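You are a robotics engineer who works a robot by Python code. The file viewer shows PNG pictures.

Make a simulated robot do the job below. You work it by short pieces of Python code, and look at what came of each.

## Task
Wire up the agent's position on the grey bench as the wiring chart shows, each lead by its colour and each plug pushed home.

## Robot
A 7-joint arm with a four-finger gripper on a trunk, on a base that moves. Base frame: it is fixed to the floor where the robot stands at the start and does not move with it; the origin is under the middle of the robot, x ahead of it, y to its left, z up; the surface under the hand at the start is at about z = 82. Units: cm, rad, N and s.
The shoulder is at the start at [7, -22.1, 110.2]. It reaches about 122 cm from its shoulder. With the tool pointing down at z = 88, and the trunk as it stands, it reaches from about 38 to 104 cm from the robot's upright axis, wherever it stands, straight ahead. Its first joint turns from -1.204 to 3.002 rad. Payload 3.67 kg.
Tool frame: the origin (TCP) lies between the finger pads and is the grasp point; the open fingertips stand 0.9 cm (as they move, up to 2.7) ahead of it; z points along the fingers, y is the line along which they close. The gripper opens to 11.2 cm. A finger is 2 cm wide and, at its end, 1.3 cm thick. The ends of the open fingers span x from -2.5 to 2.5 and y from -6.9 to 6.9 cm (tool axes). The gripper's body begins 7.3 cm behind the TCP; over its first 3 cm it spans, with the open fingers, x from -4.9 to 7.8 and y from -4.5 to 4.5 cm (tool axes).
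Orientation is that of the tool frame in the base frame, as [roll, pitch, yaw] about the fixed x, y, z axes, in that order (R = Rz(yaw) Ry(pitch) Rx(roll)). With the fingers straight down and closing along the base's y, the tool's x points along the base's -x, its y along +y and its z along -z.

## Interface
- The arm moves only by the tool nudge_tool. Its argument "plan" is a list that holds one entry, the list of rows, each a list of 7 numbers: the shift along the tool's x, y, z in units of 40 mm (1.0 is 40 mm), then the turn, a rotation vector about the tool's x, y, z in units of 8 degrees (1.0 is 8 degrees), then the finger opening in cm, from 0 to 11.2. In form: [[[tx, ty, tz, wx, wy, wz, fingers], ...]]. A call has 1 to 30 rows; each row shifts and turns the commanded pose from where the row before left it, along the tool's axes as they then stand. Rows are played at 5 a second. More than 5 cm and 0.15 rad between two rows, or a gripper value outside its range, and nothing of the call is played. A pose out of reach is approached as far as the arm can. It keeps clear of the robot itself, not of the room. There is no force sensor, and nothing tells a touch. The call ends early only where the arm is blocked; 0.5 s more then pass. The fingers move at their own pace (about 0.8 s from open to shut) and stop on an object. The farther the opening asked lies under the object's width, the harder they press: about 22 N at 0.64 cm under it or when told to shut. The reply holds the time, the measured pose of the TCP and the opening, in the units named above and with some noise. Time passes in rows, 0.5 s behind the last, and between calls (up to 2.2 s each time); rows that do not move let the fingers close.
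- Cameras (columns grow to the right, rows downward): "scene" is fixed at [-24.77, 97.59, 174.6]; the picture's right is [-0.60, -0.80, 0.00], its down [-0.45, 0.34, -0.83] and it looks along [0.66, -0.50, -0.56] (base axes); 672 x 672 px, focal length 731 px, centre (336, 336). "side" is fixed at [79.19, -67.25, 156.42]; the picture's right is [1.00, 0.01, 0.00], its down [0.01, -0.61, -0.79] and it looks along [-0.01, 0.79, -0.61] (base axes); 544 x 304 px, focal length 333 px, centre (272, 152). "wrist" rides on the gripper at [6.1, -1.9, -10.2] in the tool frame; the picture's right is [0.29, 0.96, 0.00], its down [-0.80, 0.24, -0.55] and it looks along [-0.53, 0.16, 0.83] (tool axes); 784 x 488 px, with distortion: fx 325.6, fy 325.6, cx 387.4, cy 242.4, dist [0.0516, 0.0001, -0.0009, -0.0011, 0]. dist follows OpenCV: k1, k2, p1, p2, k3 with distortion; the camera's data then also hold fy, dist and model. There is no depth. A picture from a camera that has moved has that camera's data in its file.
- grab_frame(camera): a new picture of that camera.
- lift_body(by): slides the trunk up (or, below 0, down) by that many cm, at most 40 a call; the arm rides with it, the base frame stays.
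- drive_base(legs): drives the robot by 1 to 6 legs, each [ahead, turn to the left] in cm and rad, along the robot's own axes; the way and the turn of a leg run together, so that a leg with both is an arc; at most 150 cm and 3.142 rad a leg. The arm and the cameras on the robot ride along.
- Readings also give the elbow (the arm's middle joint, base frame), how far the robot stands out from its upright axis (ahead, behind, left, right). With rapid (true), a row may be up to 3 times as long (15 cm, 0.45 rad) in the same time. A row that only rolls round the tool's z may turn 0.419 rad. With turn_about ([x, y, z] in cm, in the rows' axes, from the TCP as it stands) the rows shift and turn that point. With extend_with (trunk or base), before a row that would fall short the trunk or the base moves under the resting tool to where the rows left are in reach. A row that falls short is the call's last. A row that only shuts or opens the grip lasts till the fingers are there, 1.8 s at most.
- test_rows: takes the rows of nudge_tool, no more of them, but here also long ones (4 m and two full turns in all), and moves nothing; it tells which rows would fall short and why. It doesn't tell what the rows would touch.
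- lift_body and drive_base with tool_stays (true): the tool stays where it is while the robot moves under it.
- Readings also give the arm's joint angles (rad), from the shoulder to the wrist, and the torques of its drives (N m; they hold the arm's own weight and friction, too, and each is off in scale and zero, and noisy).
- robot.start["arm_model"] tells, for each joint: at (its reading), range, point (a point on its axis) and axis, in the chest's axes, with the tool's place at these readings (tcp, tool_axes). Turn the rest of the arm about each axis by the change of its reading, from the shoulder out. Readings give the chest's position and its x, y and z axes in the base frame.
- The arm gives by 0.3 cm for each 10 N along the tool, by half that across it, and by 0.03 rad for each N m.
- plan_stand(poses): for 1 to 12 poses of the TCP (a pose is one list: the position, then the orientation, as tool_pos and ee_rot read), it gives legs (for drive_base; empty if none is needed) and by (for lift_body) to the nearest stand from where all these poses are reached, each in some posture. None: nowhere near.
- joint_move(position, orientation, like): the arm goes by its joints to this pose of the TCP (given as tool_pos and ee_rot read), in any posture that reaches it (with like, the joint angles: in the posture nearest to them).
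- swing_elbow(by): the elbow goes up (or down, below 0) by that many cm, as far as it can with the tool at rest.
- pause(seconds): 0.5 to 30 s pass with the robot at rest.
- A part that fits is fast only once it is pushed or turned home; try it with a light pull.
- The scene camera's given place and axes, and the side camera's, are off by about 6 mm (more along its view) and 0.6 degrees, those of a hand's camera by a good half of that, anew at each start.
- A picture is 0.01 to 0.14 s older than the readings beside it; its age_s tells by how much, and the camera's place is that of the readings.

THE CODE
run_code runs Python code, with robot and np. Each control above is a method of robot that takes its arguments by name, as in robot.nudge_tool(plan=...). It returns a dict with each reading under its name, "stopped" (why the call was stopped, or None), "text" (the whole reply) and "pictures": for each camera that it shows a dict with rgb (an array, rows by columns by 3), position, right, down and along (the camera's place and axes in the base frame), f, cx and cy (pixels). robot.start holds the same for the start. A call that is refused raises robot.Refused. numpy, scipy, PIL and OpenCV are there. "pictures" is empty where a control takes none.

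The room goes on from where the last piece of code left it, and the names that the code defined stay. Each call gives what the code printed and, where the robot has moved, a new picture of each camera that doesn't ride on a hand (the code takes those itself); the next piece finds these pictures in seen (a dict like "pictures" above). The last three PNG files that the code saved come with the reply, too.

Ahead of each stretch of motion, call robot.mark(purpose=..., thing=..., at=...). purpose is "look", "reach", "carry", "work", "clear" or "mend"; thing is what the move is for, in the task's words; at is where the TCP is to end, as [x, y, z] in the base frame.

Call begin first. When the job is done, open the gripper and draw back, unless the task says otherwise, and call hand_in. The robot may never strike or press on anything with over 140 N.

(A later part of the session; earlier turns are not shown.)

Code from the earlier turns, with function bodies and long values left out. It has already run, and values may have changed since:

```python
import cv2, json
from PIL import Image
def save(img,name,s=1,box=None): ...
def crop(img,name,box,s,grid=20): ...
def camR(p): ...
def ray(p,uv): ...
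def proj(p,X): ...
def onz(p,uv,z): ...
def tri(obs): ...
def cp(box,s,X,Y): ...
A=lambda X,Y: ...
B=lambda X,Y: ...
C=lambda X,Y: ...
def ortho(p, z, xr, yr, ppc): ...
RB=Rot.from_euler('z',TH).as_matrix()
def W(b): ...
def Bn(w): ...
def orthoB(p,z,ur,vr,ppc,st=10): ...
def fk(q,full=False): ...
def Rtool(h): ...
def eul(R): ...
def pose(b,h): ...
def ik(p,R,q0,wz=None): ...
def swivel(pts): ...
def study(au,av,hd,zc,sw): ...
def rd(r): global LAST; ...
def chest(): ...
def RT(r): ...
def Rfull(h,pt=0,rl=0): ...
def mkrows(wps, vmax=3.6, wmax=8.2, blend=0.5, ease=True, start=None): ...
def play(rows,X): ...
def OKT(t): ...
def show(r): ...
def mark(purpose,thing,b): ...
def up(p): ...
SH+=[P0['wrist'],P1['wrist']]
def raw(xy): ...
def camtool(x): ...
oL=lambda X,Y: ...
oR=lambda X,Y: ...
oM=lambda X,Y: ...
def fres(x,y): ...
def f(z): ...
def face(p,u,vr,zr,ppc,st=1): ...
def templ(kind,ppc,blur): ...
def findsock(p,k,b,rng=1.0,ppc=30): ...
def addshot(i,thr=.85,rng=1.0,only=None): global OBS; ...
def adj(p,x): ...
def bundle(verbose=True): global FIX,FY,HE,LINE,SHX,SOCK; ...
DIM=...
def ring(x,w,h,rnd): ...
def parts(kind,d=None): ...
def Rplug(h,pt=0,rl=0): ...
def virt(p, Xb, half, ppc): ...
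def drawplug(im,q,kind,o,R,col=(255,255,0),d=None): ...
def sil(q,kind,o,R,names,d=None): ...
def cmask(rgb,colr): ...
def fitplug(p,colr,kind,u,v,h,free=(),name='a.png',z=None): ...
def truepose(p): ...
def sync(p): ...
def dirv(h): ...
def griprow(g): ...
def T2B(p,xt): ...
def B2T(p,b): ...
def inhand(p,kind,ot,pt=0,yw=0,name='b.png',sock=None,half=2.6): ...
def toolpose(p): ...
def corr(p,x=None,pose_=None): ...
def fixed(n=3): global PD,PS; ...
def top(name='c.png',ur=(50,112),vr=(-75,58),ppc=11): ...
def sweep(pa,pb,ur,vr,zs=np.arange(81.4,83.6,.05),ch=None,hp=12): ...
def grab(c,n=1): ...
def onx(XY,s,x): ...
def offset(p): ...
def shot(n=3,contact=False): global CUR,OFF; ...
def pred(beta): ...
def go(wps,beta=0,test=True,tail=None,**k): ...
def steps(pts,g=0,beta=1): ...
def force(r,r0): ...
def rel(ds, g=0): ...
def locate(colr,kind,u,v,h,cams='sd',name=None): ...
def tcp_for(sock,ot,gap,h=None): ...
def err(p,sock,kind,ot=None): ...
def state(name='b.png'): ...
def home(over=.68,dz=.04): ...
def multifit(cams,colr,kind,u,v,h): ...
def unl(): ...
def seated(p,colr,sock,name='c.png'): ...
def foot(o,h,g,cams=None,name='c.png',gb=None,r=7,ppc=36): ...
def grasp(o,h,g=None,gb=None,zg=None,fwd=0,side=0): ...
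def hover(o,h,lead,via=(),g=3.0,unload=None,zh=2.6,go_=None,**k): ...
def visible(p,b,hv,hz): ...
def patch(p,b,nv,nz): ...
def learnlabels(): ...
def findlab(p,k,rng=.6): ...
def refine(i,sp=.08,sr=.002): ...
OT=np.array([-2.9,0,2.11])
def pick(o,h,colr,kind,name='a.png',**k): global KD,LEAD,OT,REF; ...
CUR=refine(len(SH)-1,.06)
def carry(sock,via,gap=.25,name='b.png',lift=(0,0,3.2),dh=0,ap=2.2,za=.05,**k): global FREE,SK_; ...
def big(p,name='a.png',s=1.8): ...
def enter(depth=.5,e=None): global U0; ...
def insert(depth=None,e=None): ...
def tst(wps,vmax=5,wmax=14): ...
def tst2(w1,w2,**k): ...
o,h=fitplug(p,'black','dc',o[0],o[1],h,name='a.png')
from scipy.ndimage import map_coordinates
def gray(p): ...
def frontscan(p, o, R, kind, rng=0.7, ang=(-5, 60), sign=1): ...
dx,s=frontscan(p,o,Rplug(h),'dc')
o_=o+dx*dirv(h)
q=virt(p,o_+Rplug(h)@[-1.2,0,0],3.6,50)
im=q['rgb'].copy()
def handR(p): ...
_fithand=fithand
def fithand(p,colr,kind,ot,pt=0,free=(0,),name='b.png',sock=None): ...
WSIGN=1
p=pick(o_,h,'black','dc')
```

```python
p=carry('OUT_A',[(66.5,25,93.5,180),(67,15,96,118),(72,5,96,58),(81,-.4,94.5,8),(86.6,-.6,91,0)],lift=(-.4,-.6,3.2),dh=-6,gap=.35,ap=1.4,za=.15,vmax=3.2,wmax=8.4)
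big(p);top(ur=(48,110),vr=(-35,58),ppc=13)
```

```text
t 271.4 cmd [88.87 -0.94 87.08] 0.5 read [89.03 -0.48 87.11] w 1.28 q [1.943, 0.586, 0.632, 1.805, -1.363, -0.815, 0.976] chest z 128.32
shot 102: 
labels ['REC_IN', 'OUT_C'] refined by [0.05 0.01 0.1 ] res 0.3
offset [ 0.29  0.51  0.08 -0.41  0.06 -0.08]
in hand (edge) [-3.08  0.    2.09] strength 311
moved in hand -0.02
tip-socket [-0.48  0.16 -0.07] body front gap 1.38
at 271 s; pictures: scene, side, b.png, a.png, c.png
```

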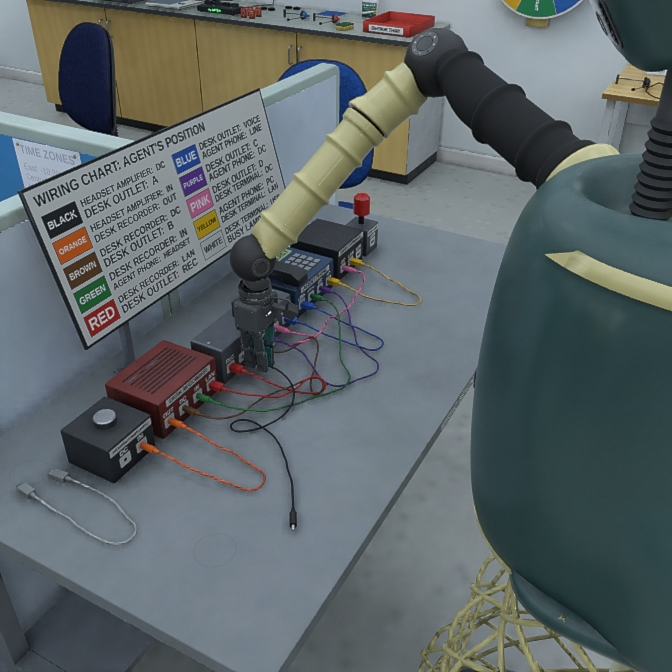

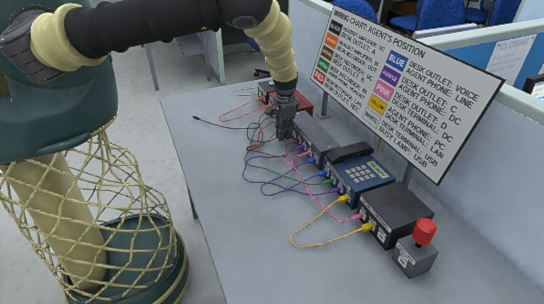

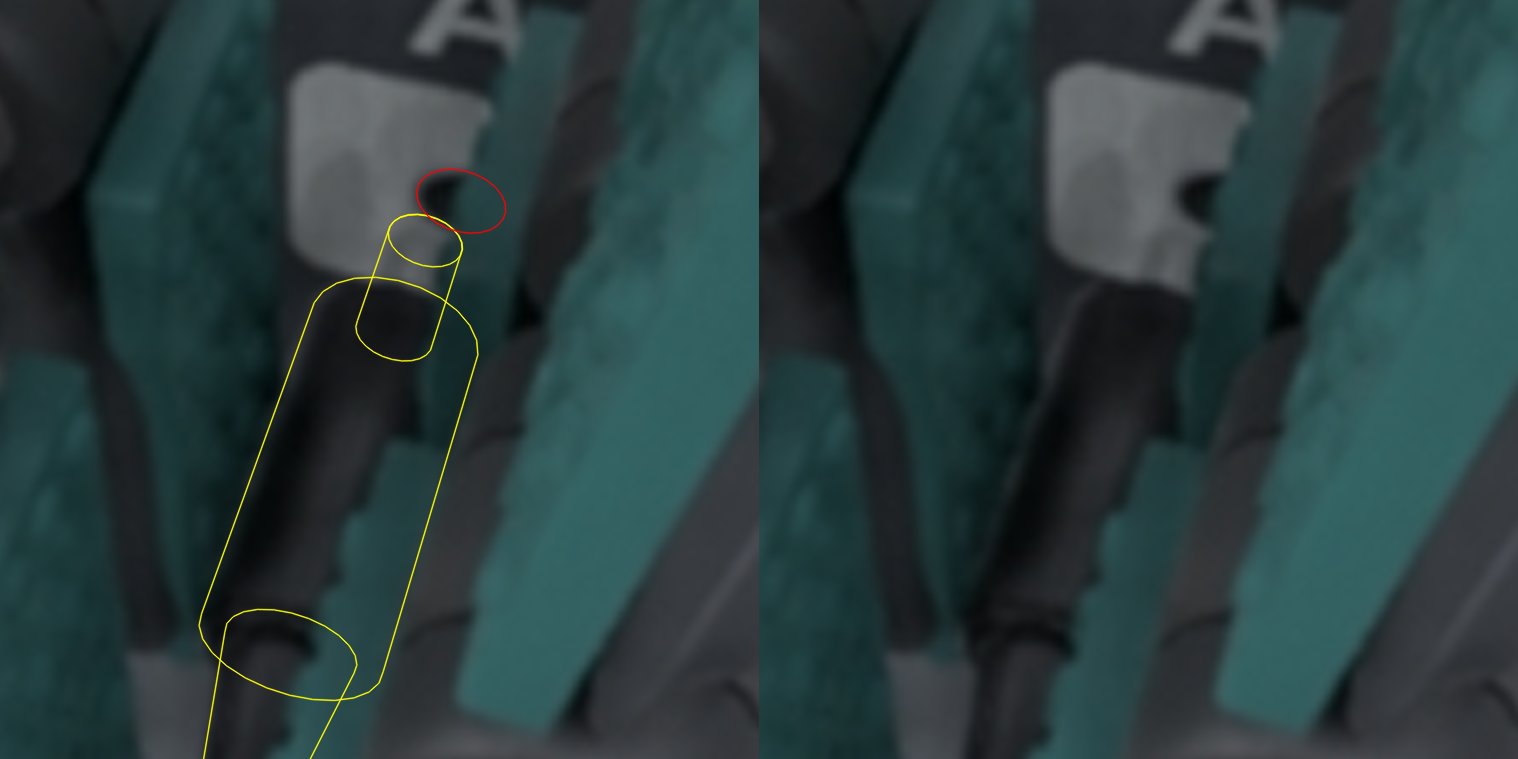

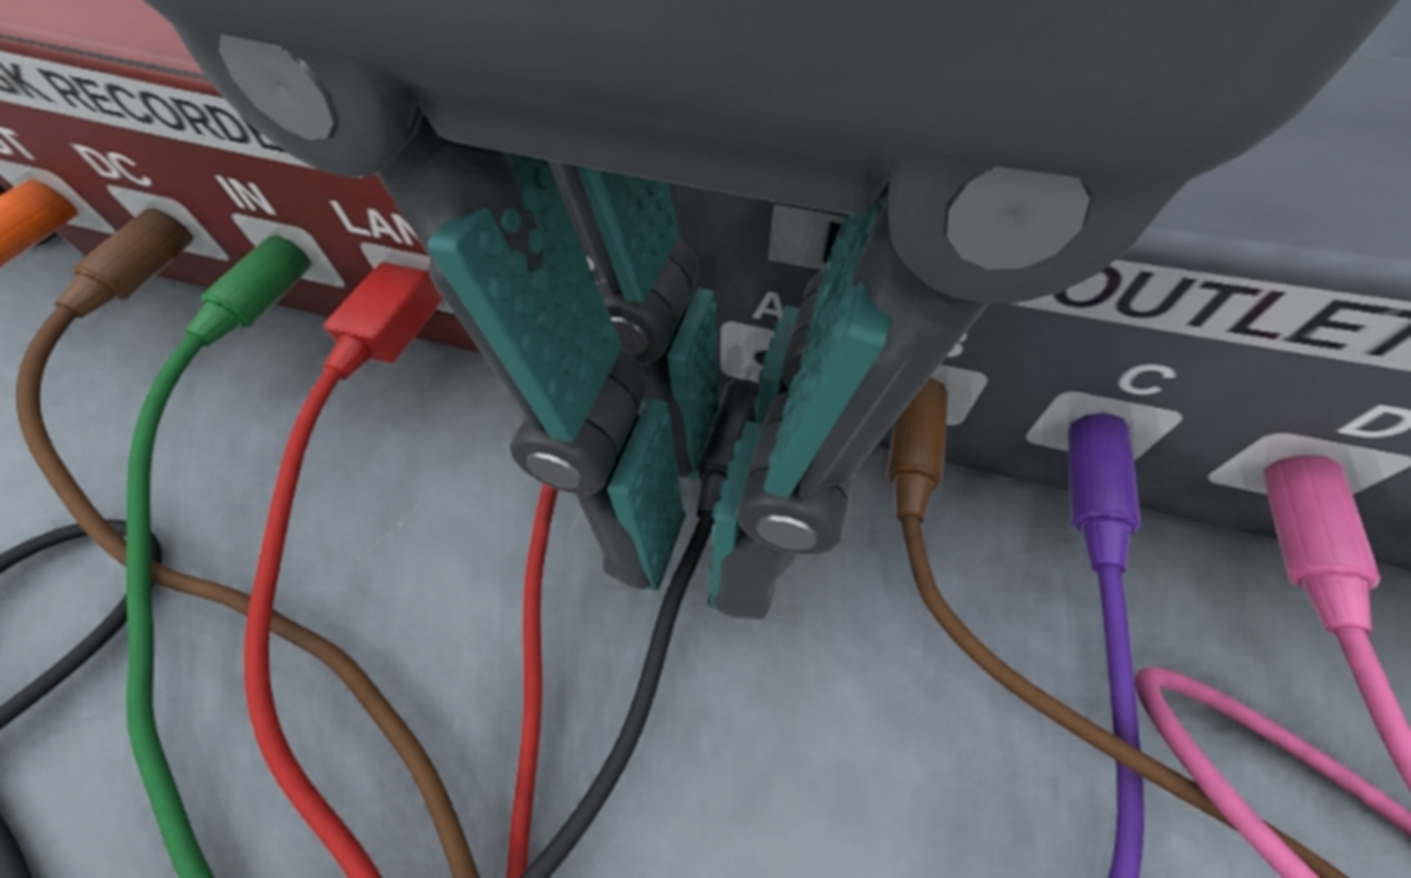

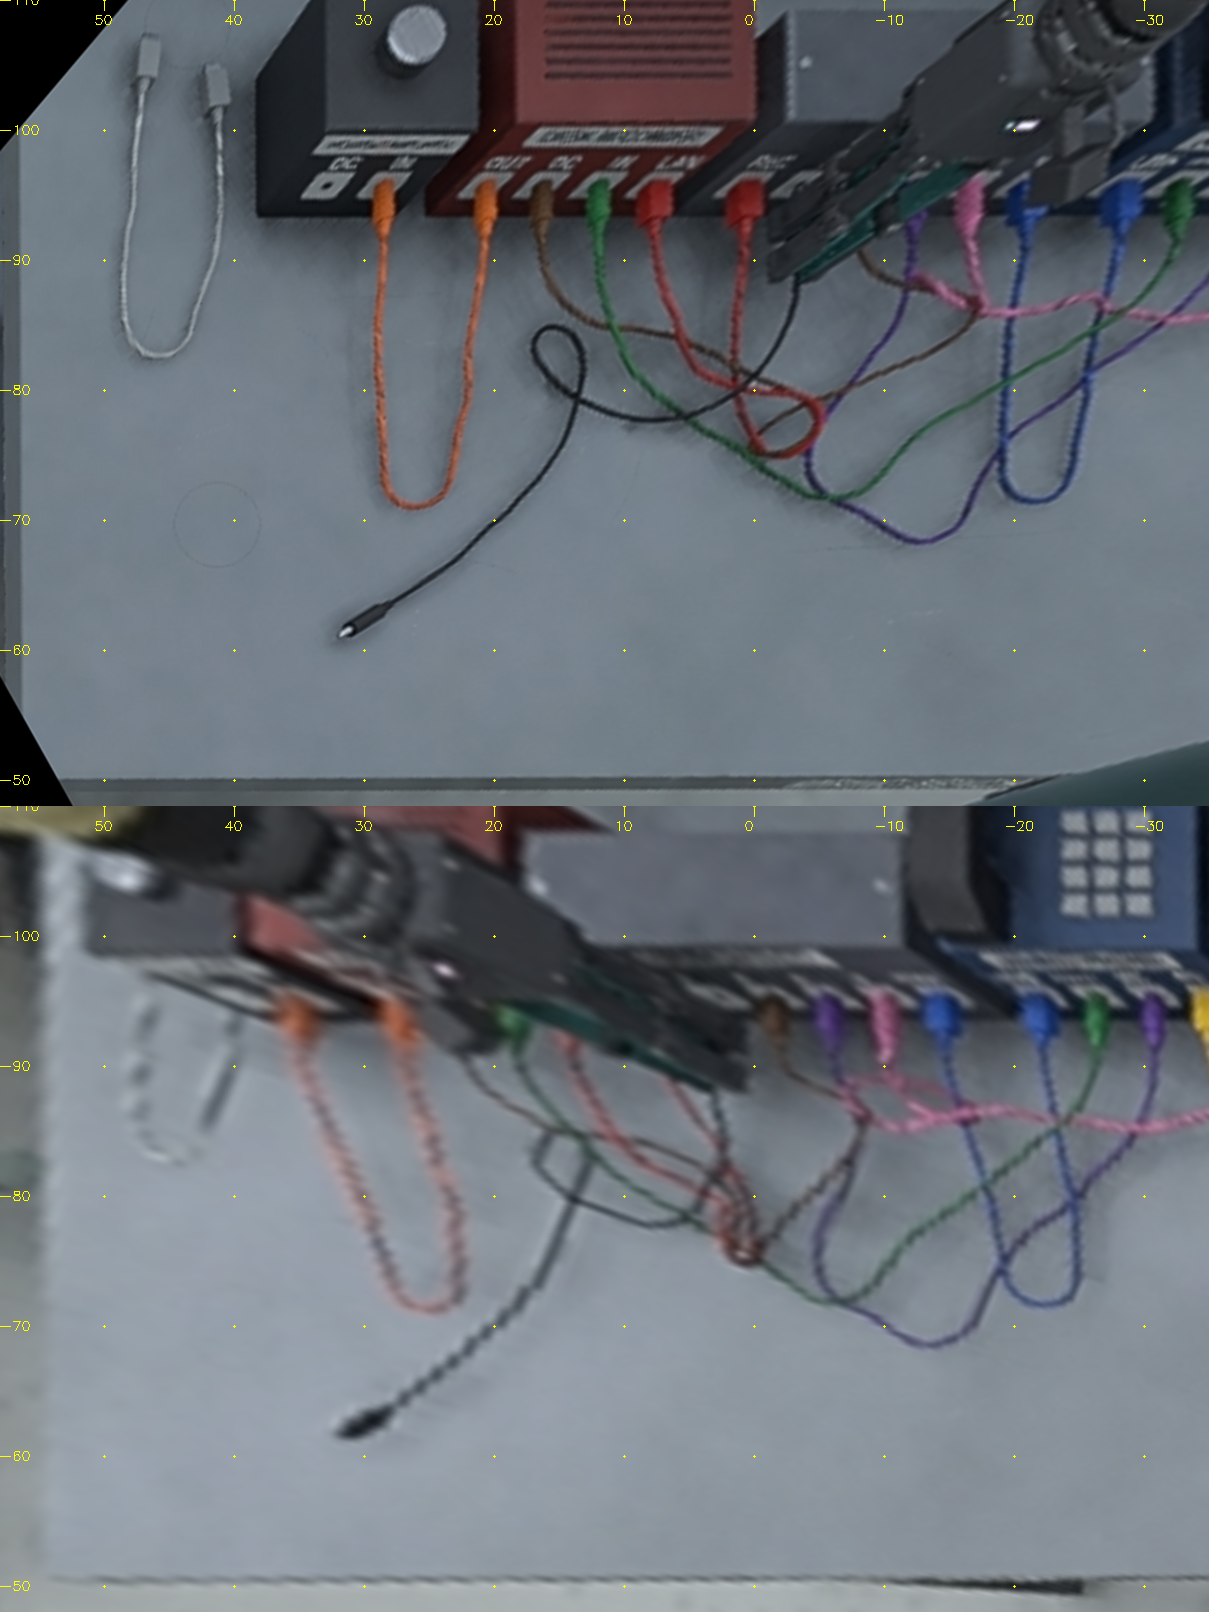

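```python
insert(e=(-.47,.16,-.05))
```

```text
t 272.5 cmd [89.84 -1.1  87.13] 0.5 read [89.86 -0.7  87.17] w 1.28 q [1.939, 0.586, 0.635, 1.784, -1.346, -0.82, 0.946] chest z 128.34
shot 103: 
labels ['REC_IN', 'OUT_C'] refined by [-0.   -0.07 -0.04] res 0.2
offset [ 0.07  0.46  0.18 -0.18  0.15 -0.16]
in hand (edge) [-3.06  0.    2.09] strength 203
   => gap 0.63  side -0.04  up 0.07  slip 0.00  w 1.28 F [11.6 -4.4 -6.2]
t 273.4 cmd [90.92 -1.1  87.17] 0.5 read [90.42 -0.61 87.29] w 1.23 q [1.932, 0.579, 0.642, 1.761, -1.321, -0.833, 0.922] chest z 128.18
shot 104: 
labels ['REC_IN', 'REC_LAN', 'OUT_C'] refined by [-0.02  0.01  0.05] res 0.3
offset [-0.49  0.48  0.18 -0.27  0.68 -0.13]
in hand (edge) [-3.05  0.    2.09] strength 130
   => gap 0.14  side -0.03  up 0.08  slip 0.01  w 1.23 F [29.4 -4.8 -8.3]
at 273 s; pictures: scene, side, a.png, b.png
```

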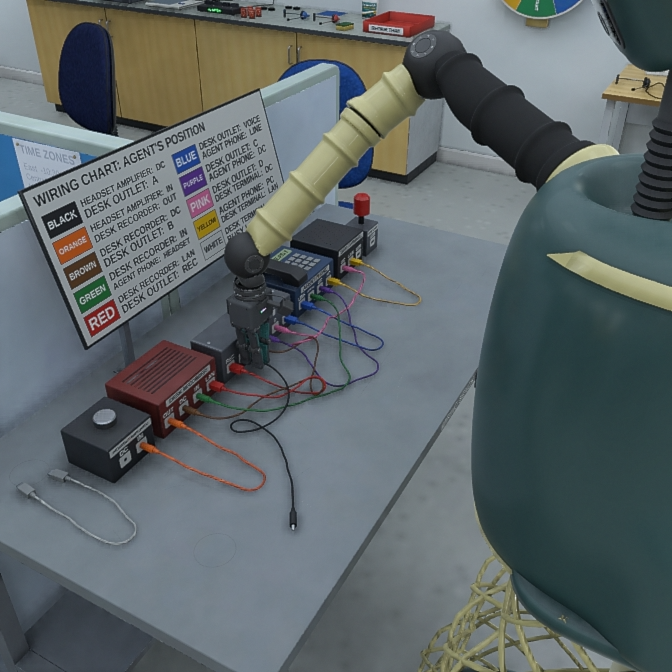

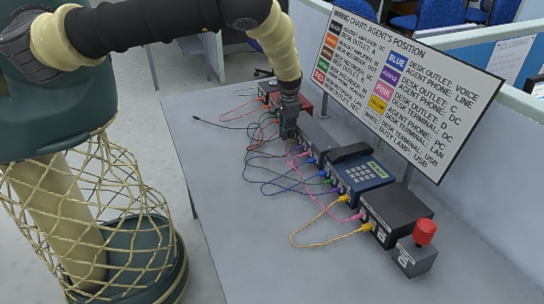

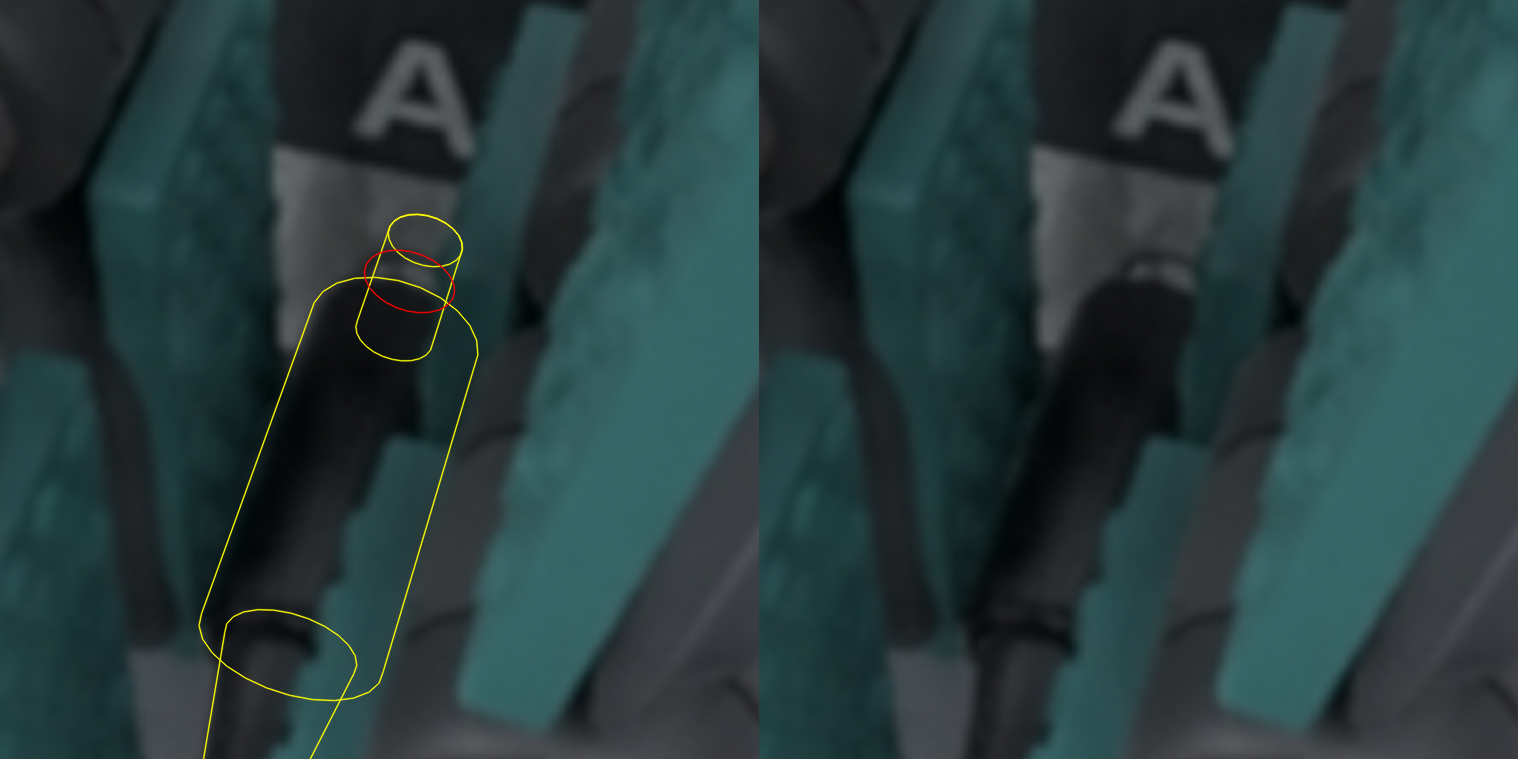

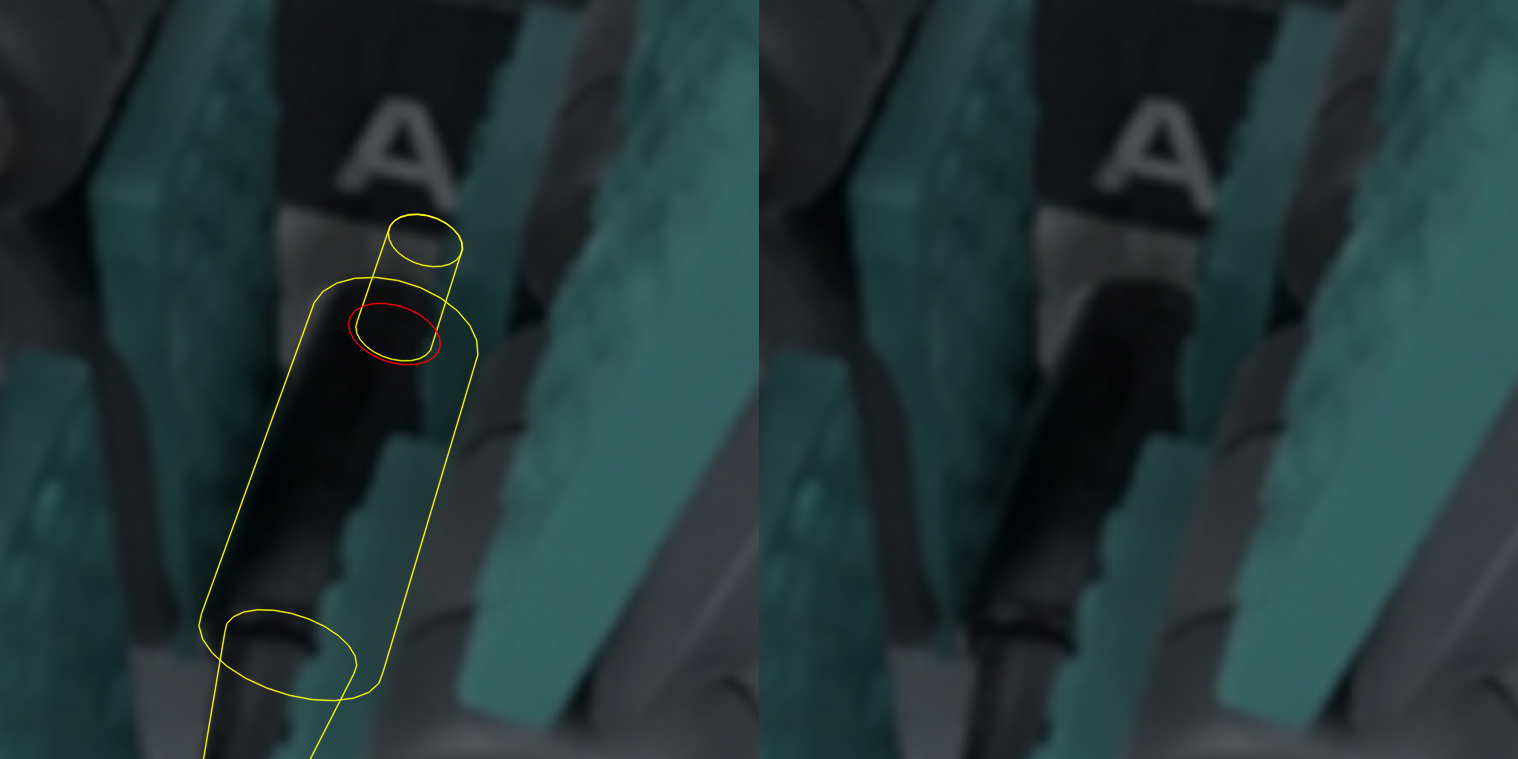

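```python
o,h=locate('black','dc',61.6,31,124,cams='s',name='1.png')
p=hover(o,h,'second black plug',via=[(85,1.5,94,22,2.5)],unload=unl(),g=2.8,wmax=8.4)
o,h=fitplug(p,'black','dc',o[0],o[1],h,name=None)
def edgefix(p,o,h,kind,sign=1,name='a.png'):
    dx,s=frontscan(p,o,Rplug(h),kind,sign=sign);print('edge shift',round(dx,2),round(s));o=o+dx*dirv(h)
    q=virt(p,o+Rplug(h)@[-1.2,0,0],3.6,50);im=q['rgb'].copy();drawplug(im,q,kind,o,Rplug(h));Image.fromarray(cv2.resize(np.hstack([im,q['rgb']]),None,fx=1.8,fy=1.8,interpolation=cv2.INTER_CUBIC)).save(name);return o
o=edgefix(p,o,h,'dc')
```

```text
black front [61.51 31.3  82.63] h 121.9 fill 0.88 {}
t 274.2 cmd [90.05 -1.1  87.17] 0.5 read [90.43 -0.87 87.29] w 2.36 q [1.941, 0.579, 0.632, 1.773, -1.337, -0.82, 0.937] chest z 128.18
t 278.2 cmd [62.69 28.38 87.14] 122.1 read [63.03 28.73 87.35] w 2.76 q [1.895, 0.124, 0.834, 2.194, -1.703, -0.822, -0.141] chest z 128.13
shot 105: 
no landmarks offset [ 0.44  0.43  0.25 -0.03 -0.21 -0.04]
black front [61.84 30.86 82.63] h 122.3 fill 0.89 {}
edge shift 0.34 531
at 278 s; pictures: scene, side, s1.png, a.png
```

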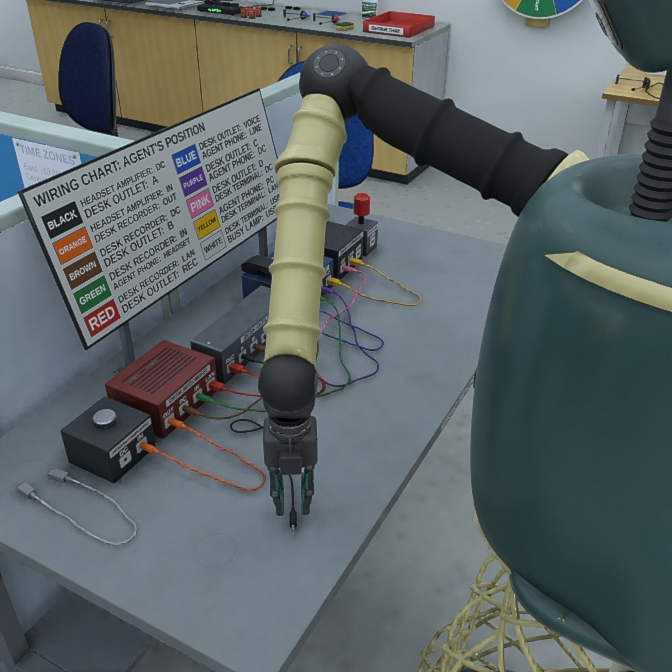

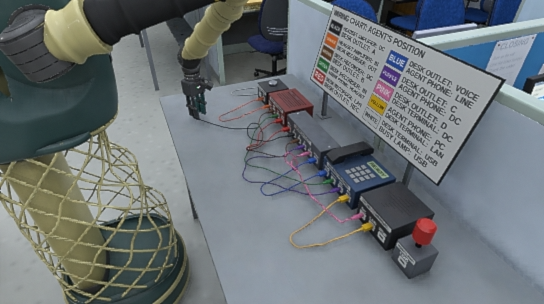

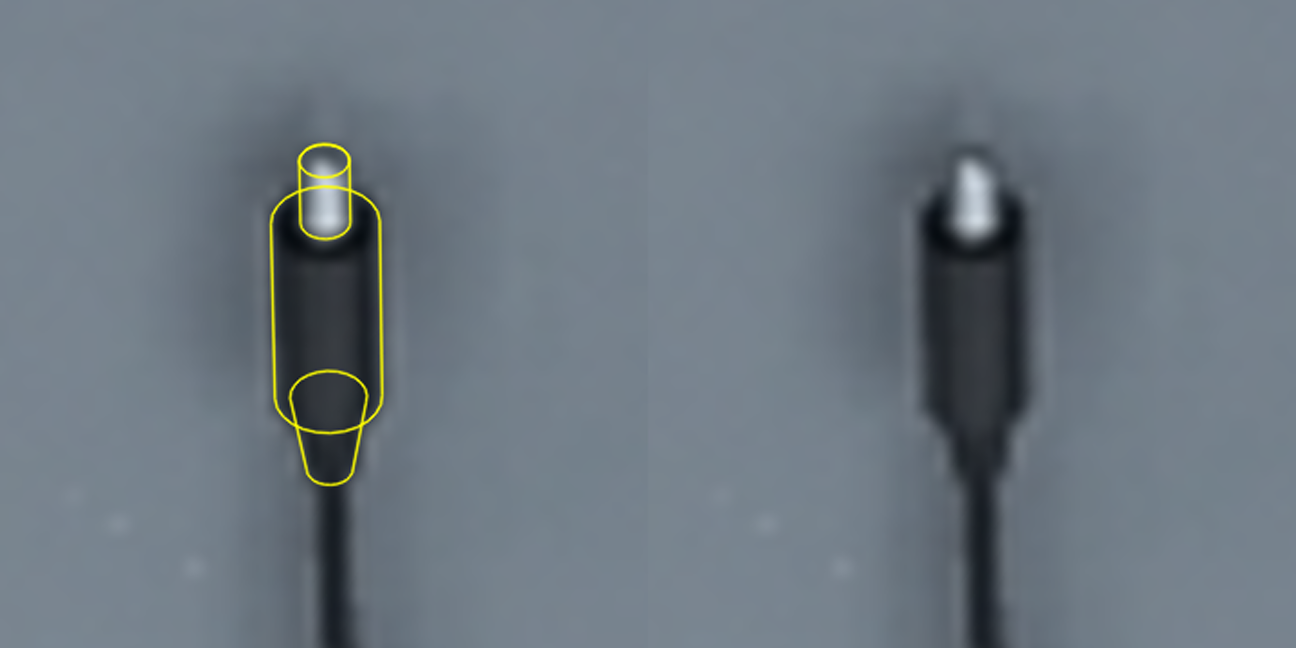

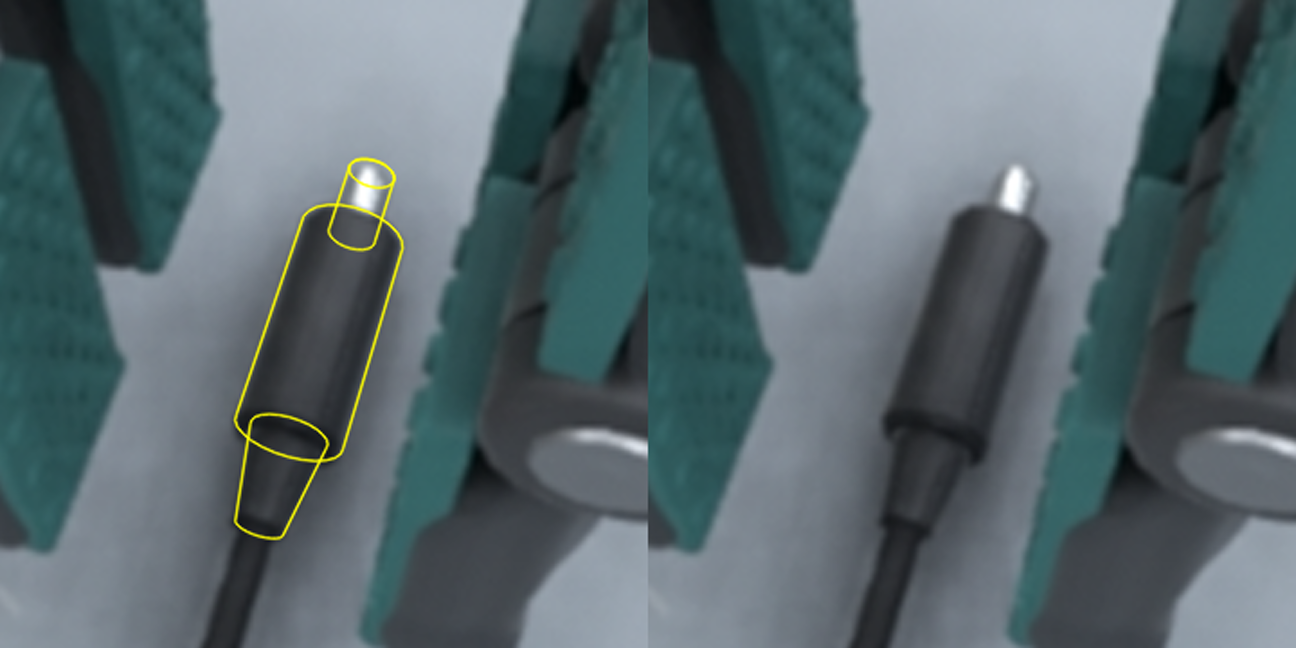

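```python
p=pick(o,h,'black','dc')
print(OT,LAST['gripper_width'])
assert -3.45<OT[0]<-2.8
p=carry('AMP_DC',[(68,31.5,93.5,88),(77,34,93.5,42),(85,35,89.5,6)],lift=(.6,.4,3.2),dh=-5,gap=.4,ap=1.8,za=.1,vmax=3.2,wmax=8.4)
big(p);top(ur=(48,112),vr=(-35,58),ppc=12)
```

```text
t 279.6 cmd [62.84 28.2  84.48] 122.4 read [63.23 28.67 84.67] w 1.26 q [1.855, 0.11, 0.805, 2.168, -1.752, -0.808, -0.122] chest z 128.19
shot 106: 
no landmarks offset [ 0.48  0.5   0.23 -0.34 -0.27  0.01]
in hand (edge) [-2.88  0.    2.1 ] strength 658
[-2.93        0.          2.10261324] 1.26
t 283.4 cmd [88.88 34.36 87.09] 0.5 read [89.33 34.57 87.2 ] w 1.24 q [1.815, 0.056, 0.852, 1.553, -1.236, -0.895, 1.274] chest z 128.13
shot 107: 
no landmarks offset [ 0.4   0.23  0.08 -0.26  0.29 -0.05]
in hand (edge) [-2.95  0.    2.1 ] strength 291
moved in hand -0.02
tip-socket [-0.4  -0.14 -0.1 ] body front gap 1.3
at 283 s; pictures: scene, side, b.png, a.png, c.png
```

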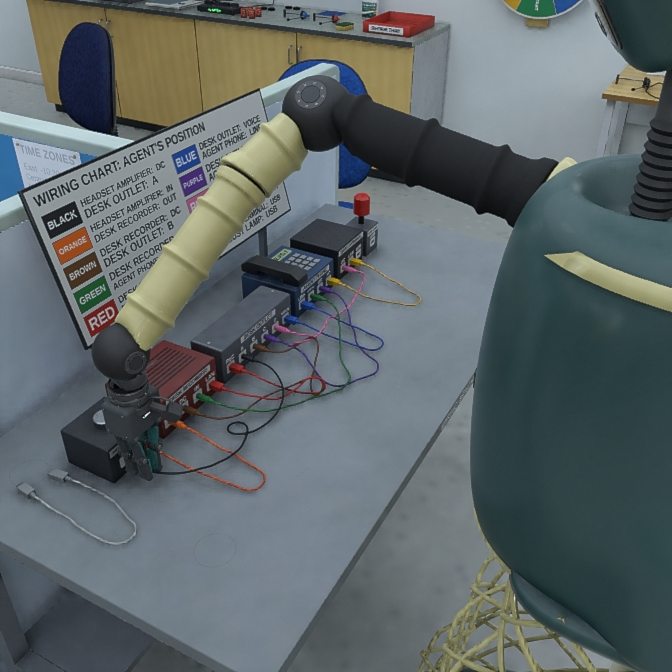

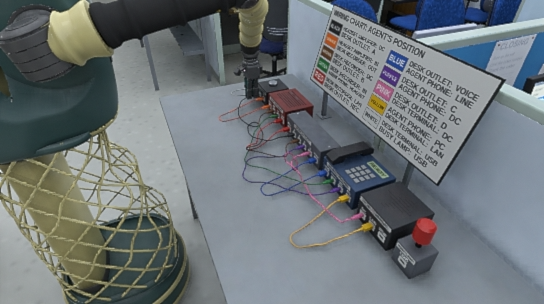

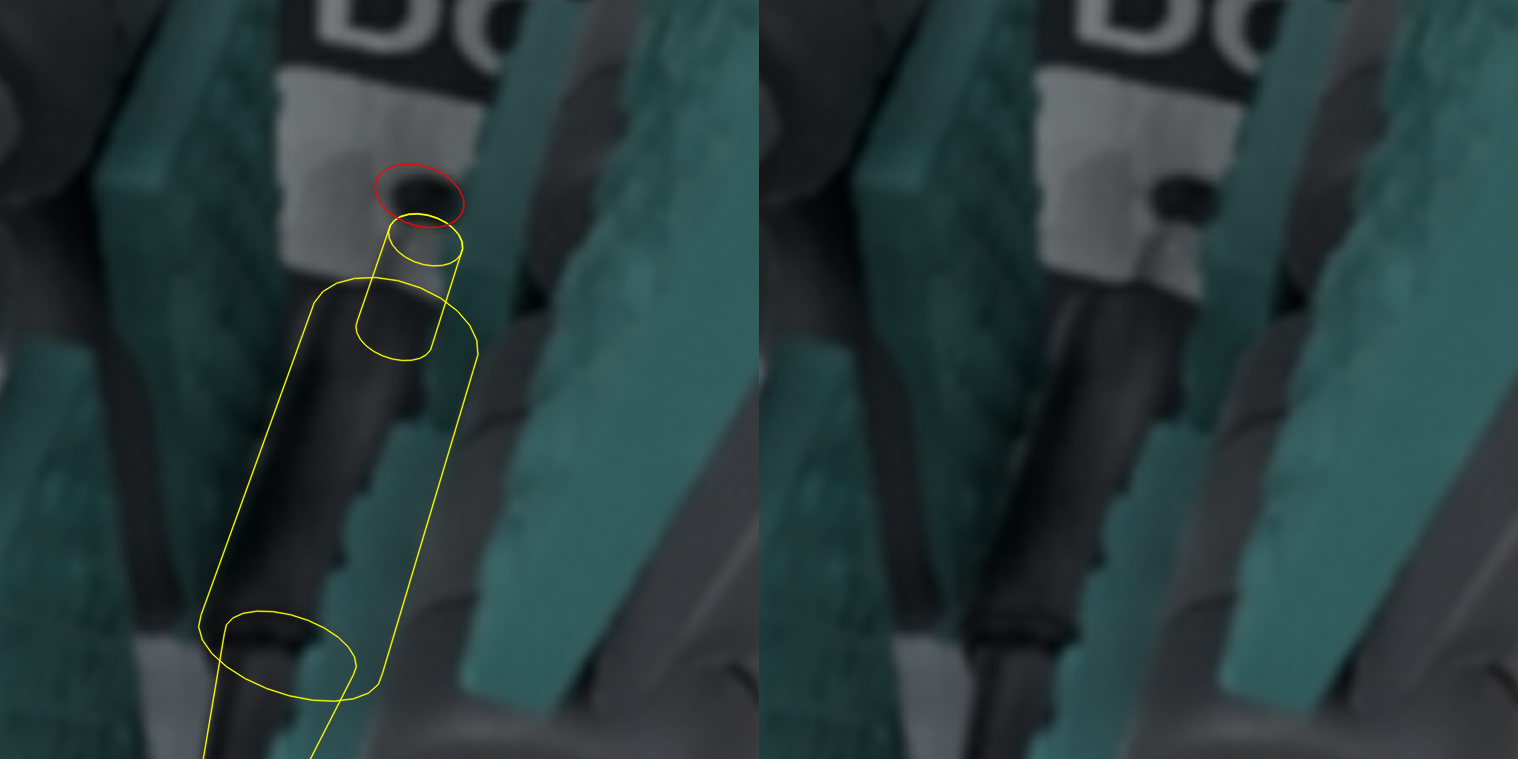

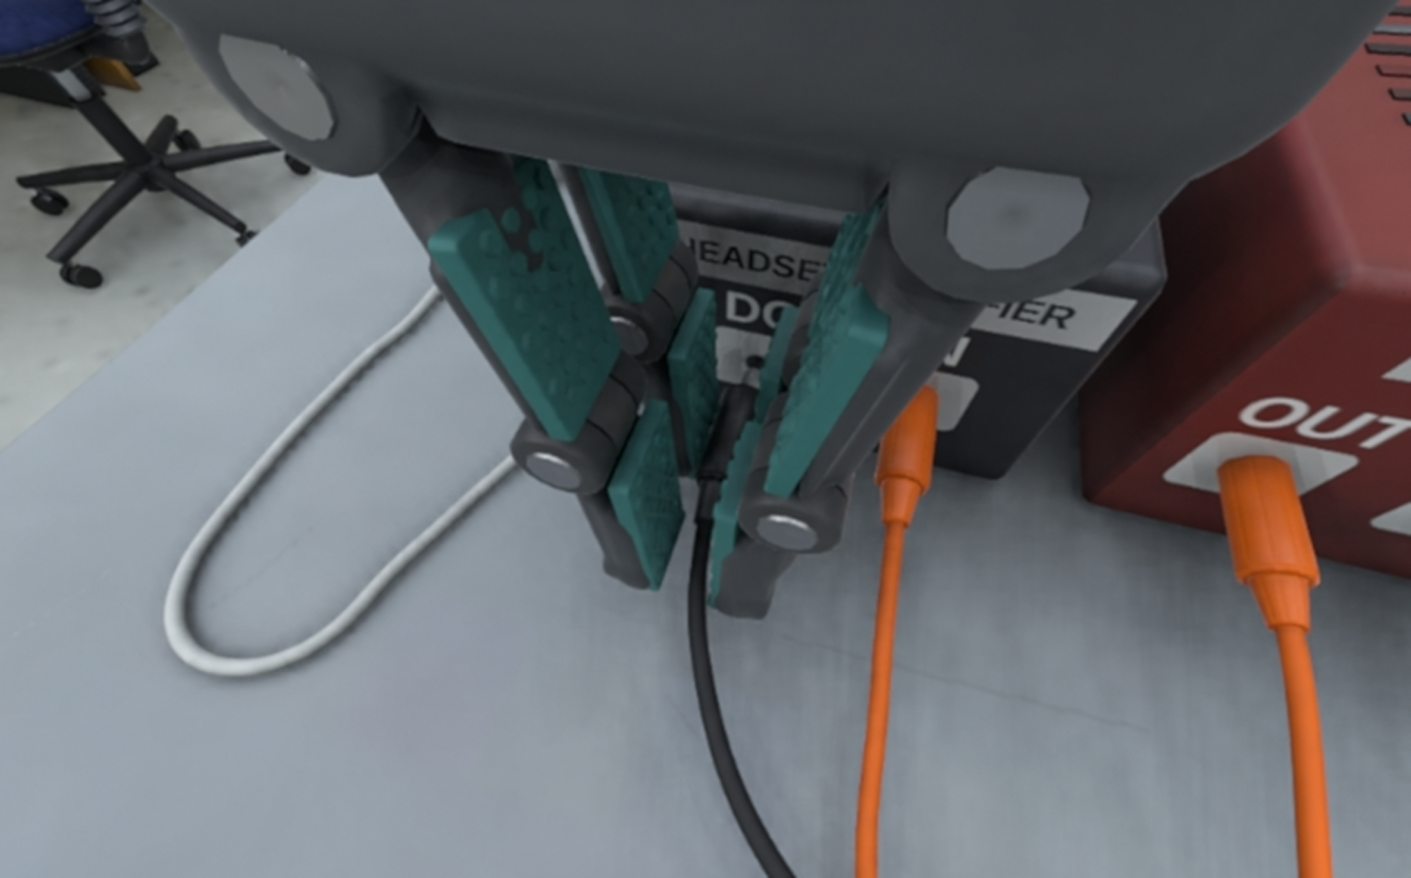

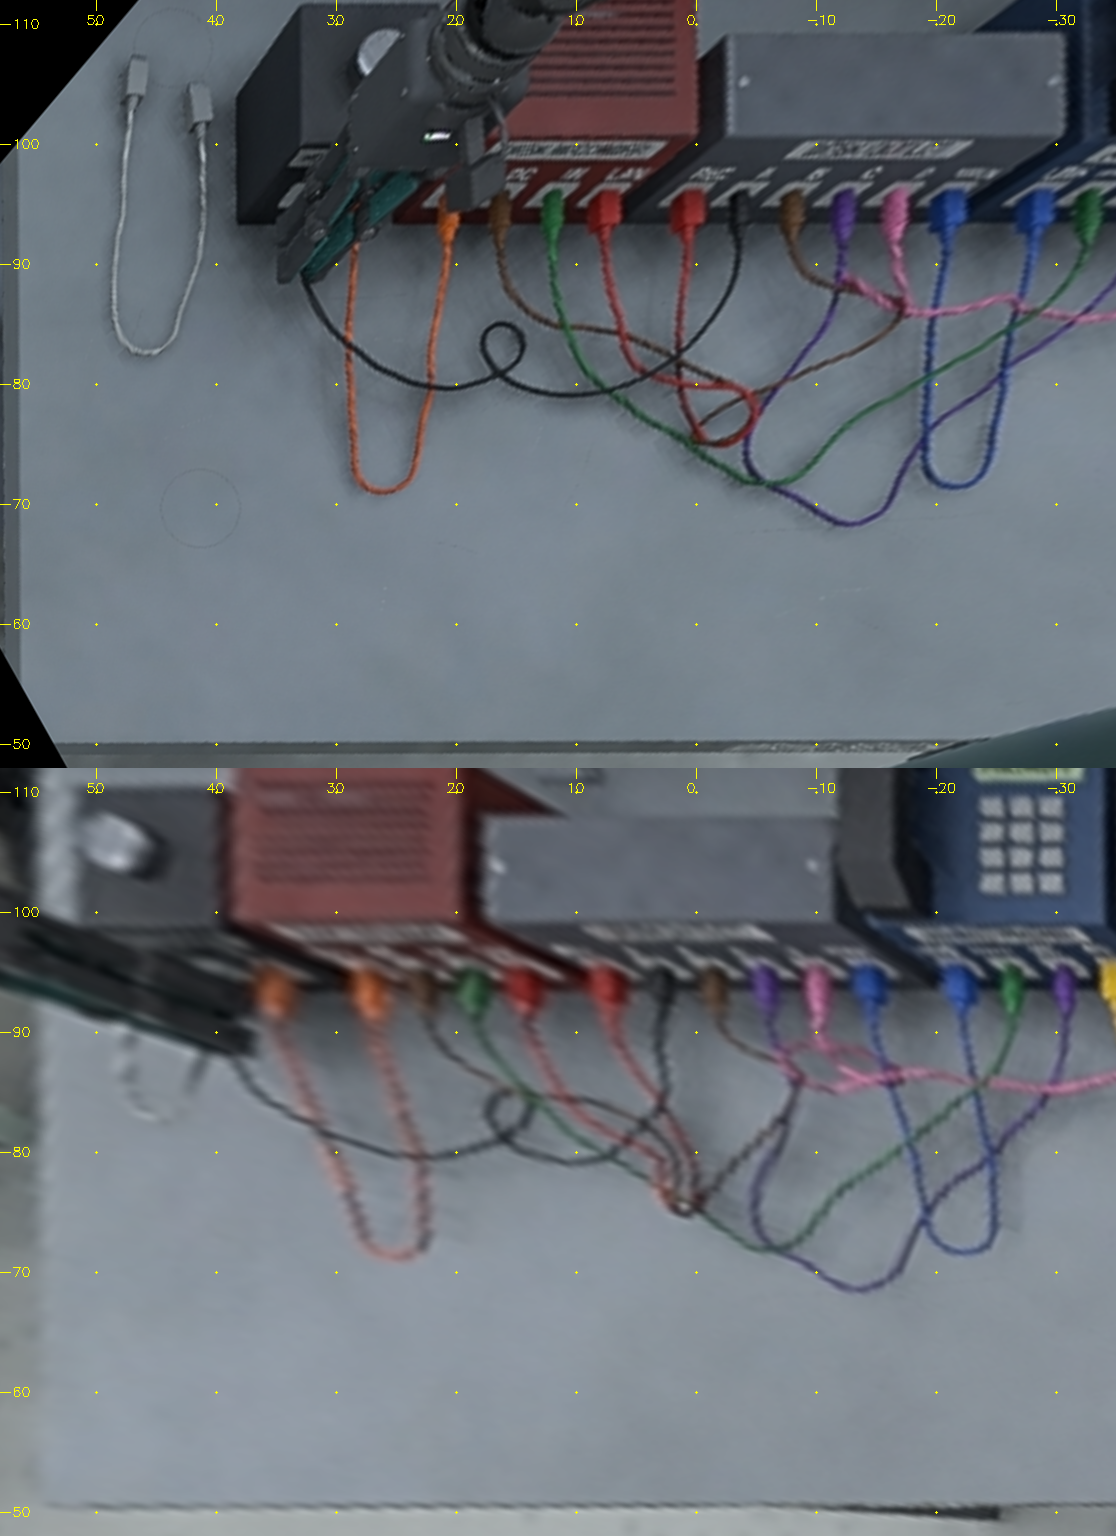

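```python
insert(e=(-.38,-.04,-.06))
```

```text
t 284.5 cmd [89.76 34.4  87.15] 0.5 read [89.85 34.69 87.24] w 1.24 q [1.81, 0.052, 0.853, 1.534, -1.222, -0.908, 1.257] chest z 128.13
shot 108: 
no landmarks offset [ 0.17  0.26  0.   -0.35  0.49  0.16]
in hand (edge) [-2.92  0.    2.1 ] strength 246
   => gap 0.68  side -0.09  up -0.12  slip 0.01  w 1.24 F [6.3 1.7 0. ]
t 285.5 cmd [90.84 34.4  87.19] 0.5 read [90.43 34.63 87.29] w 1.24 q [1.803, 0.049, 0.855, 1.506, -1.204, -0.922, 1.229] chest z 128.11
shot 109: 
no landmarks offset [-0.4   0.29  0.11 -0.27  0.96  0.25]
in hand (edge) [-2.9  0.   2.1] strength 157
   => gap 0.20  side -0.06  up 0.01  slip 0.03  w 1.24 F [28.3  8.1 -8.3]
at 286 s; pictures: scene, side, a.png, b.png
```

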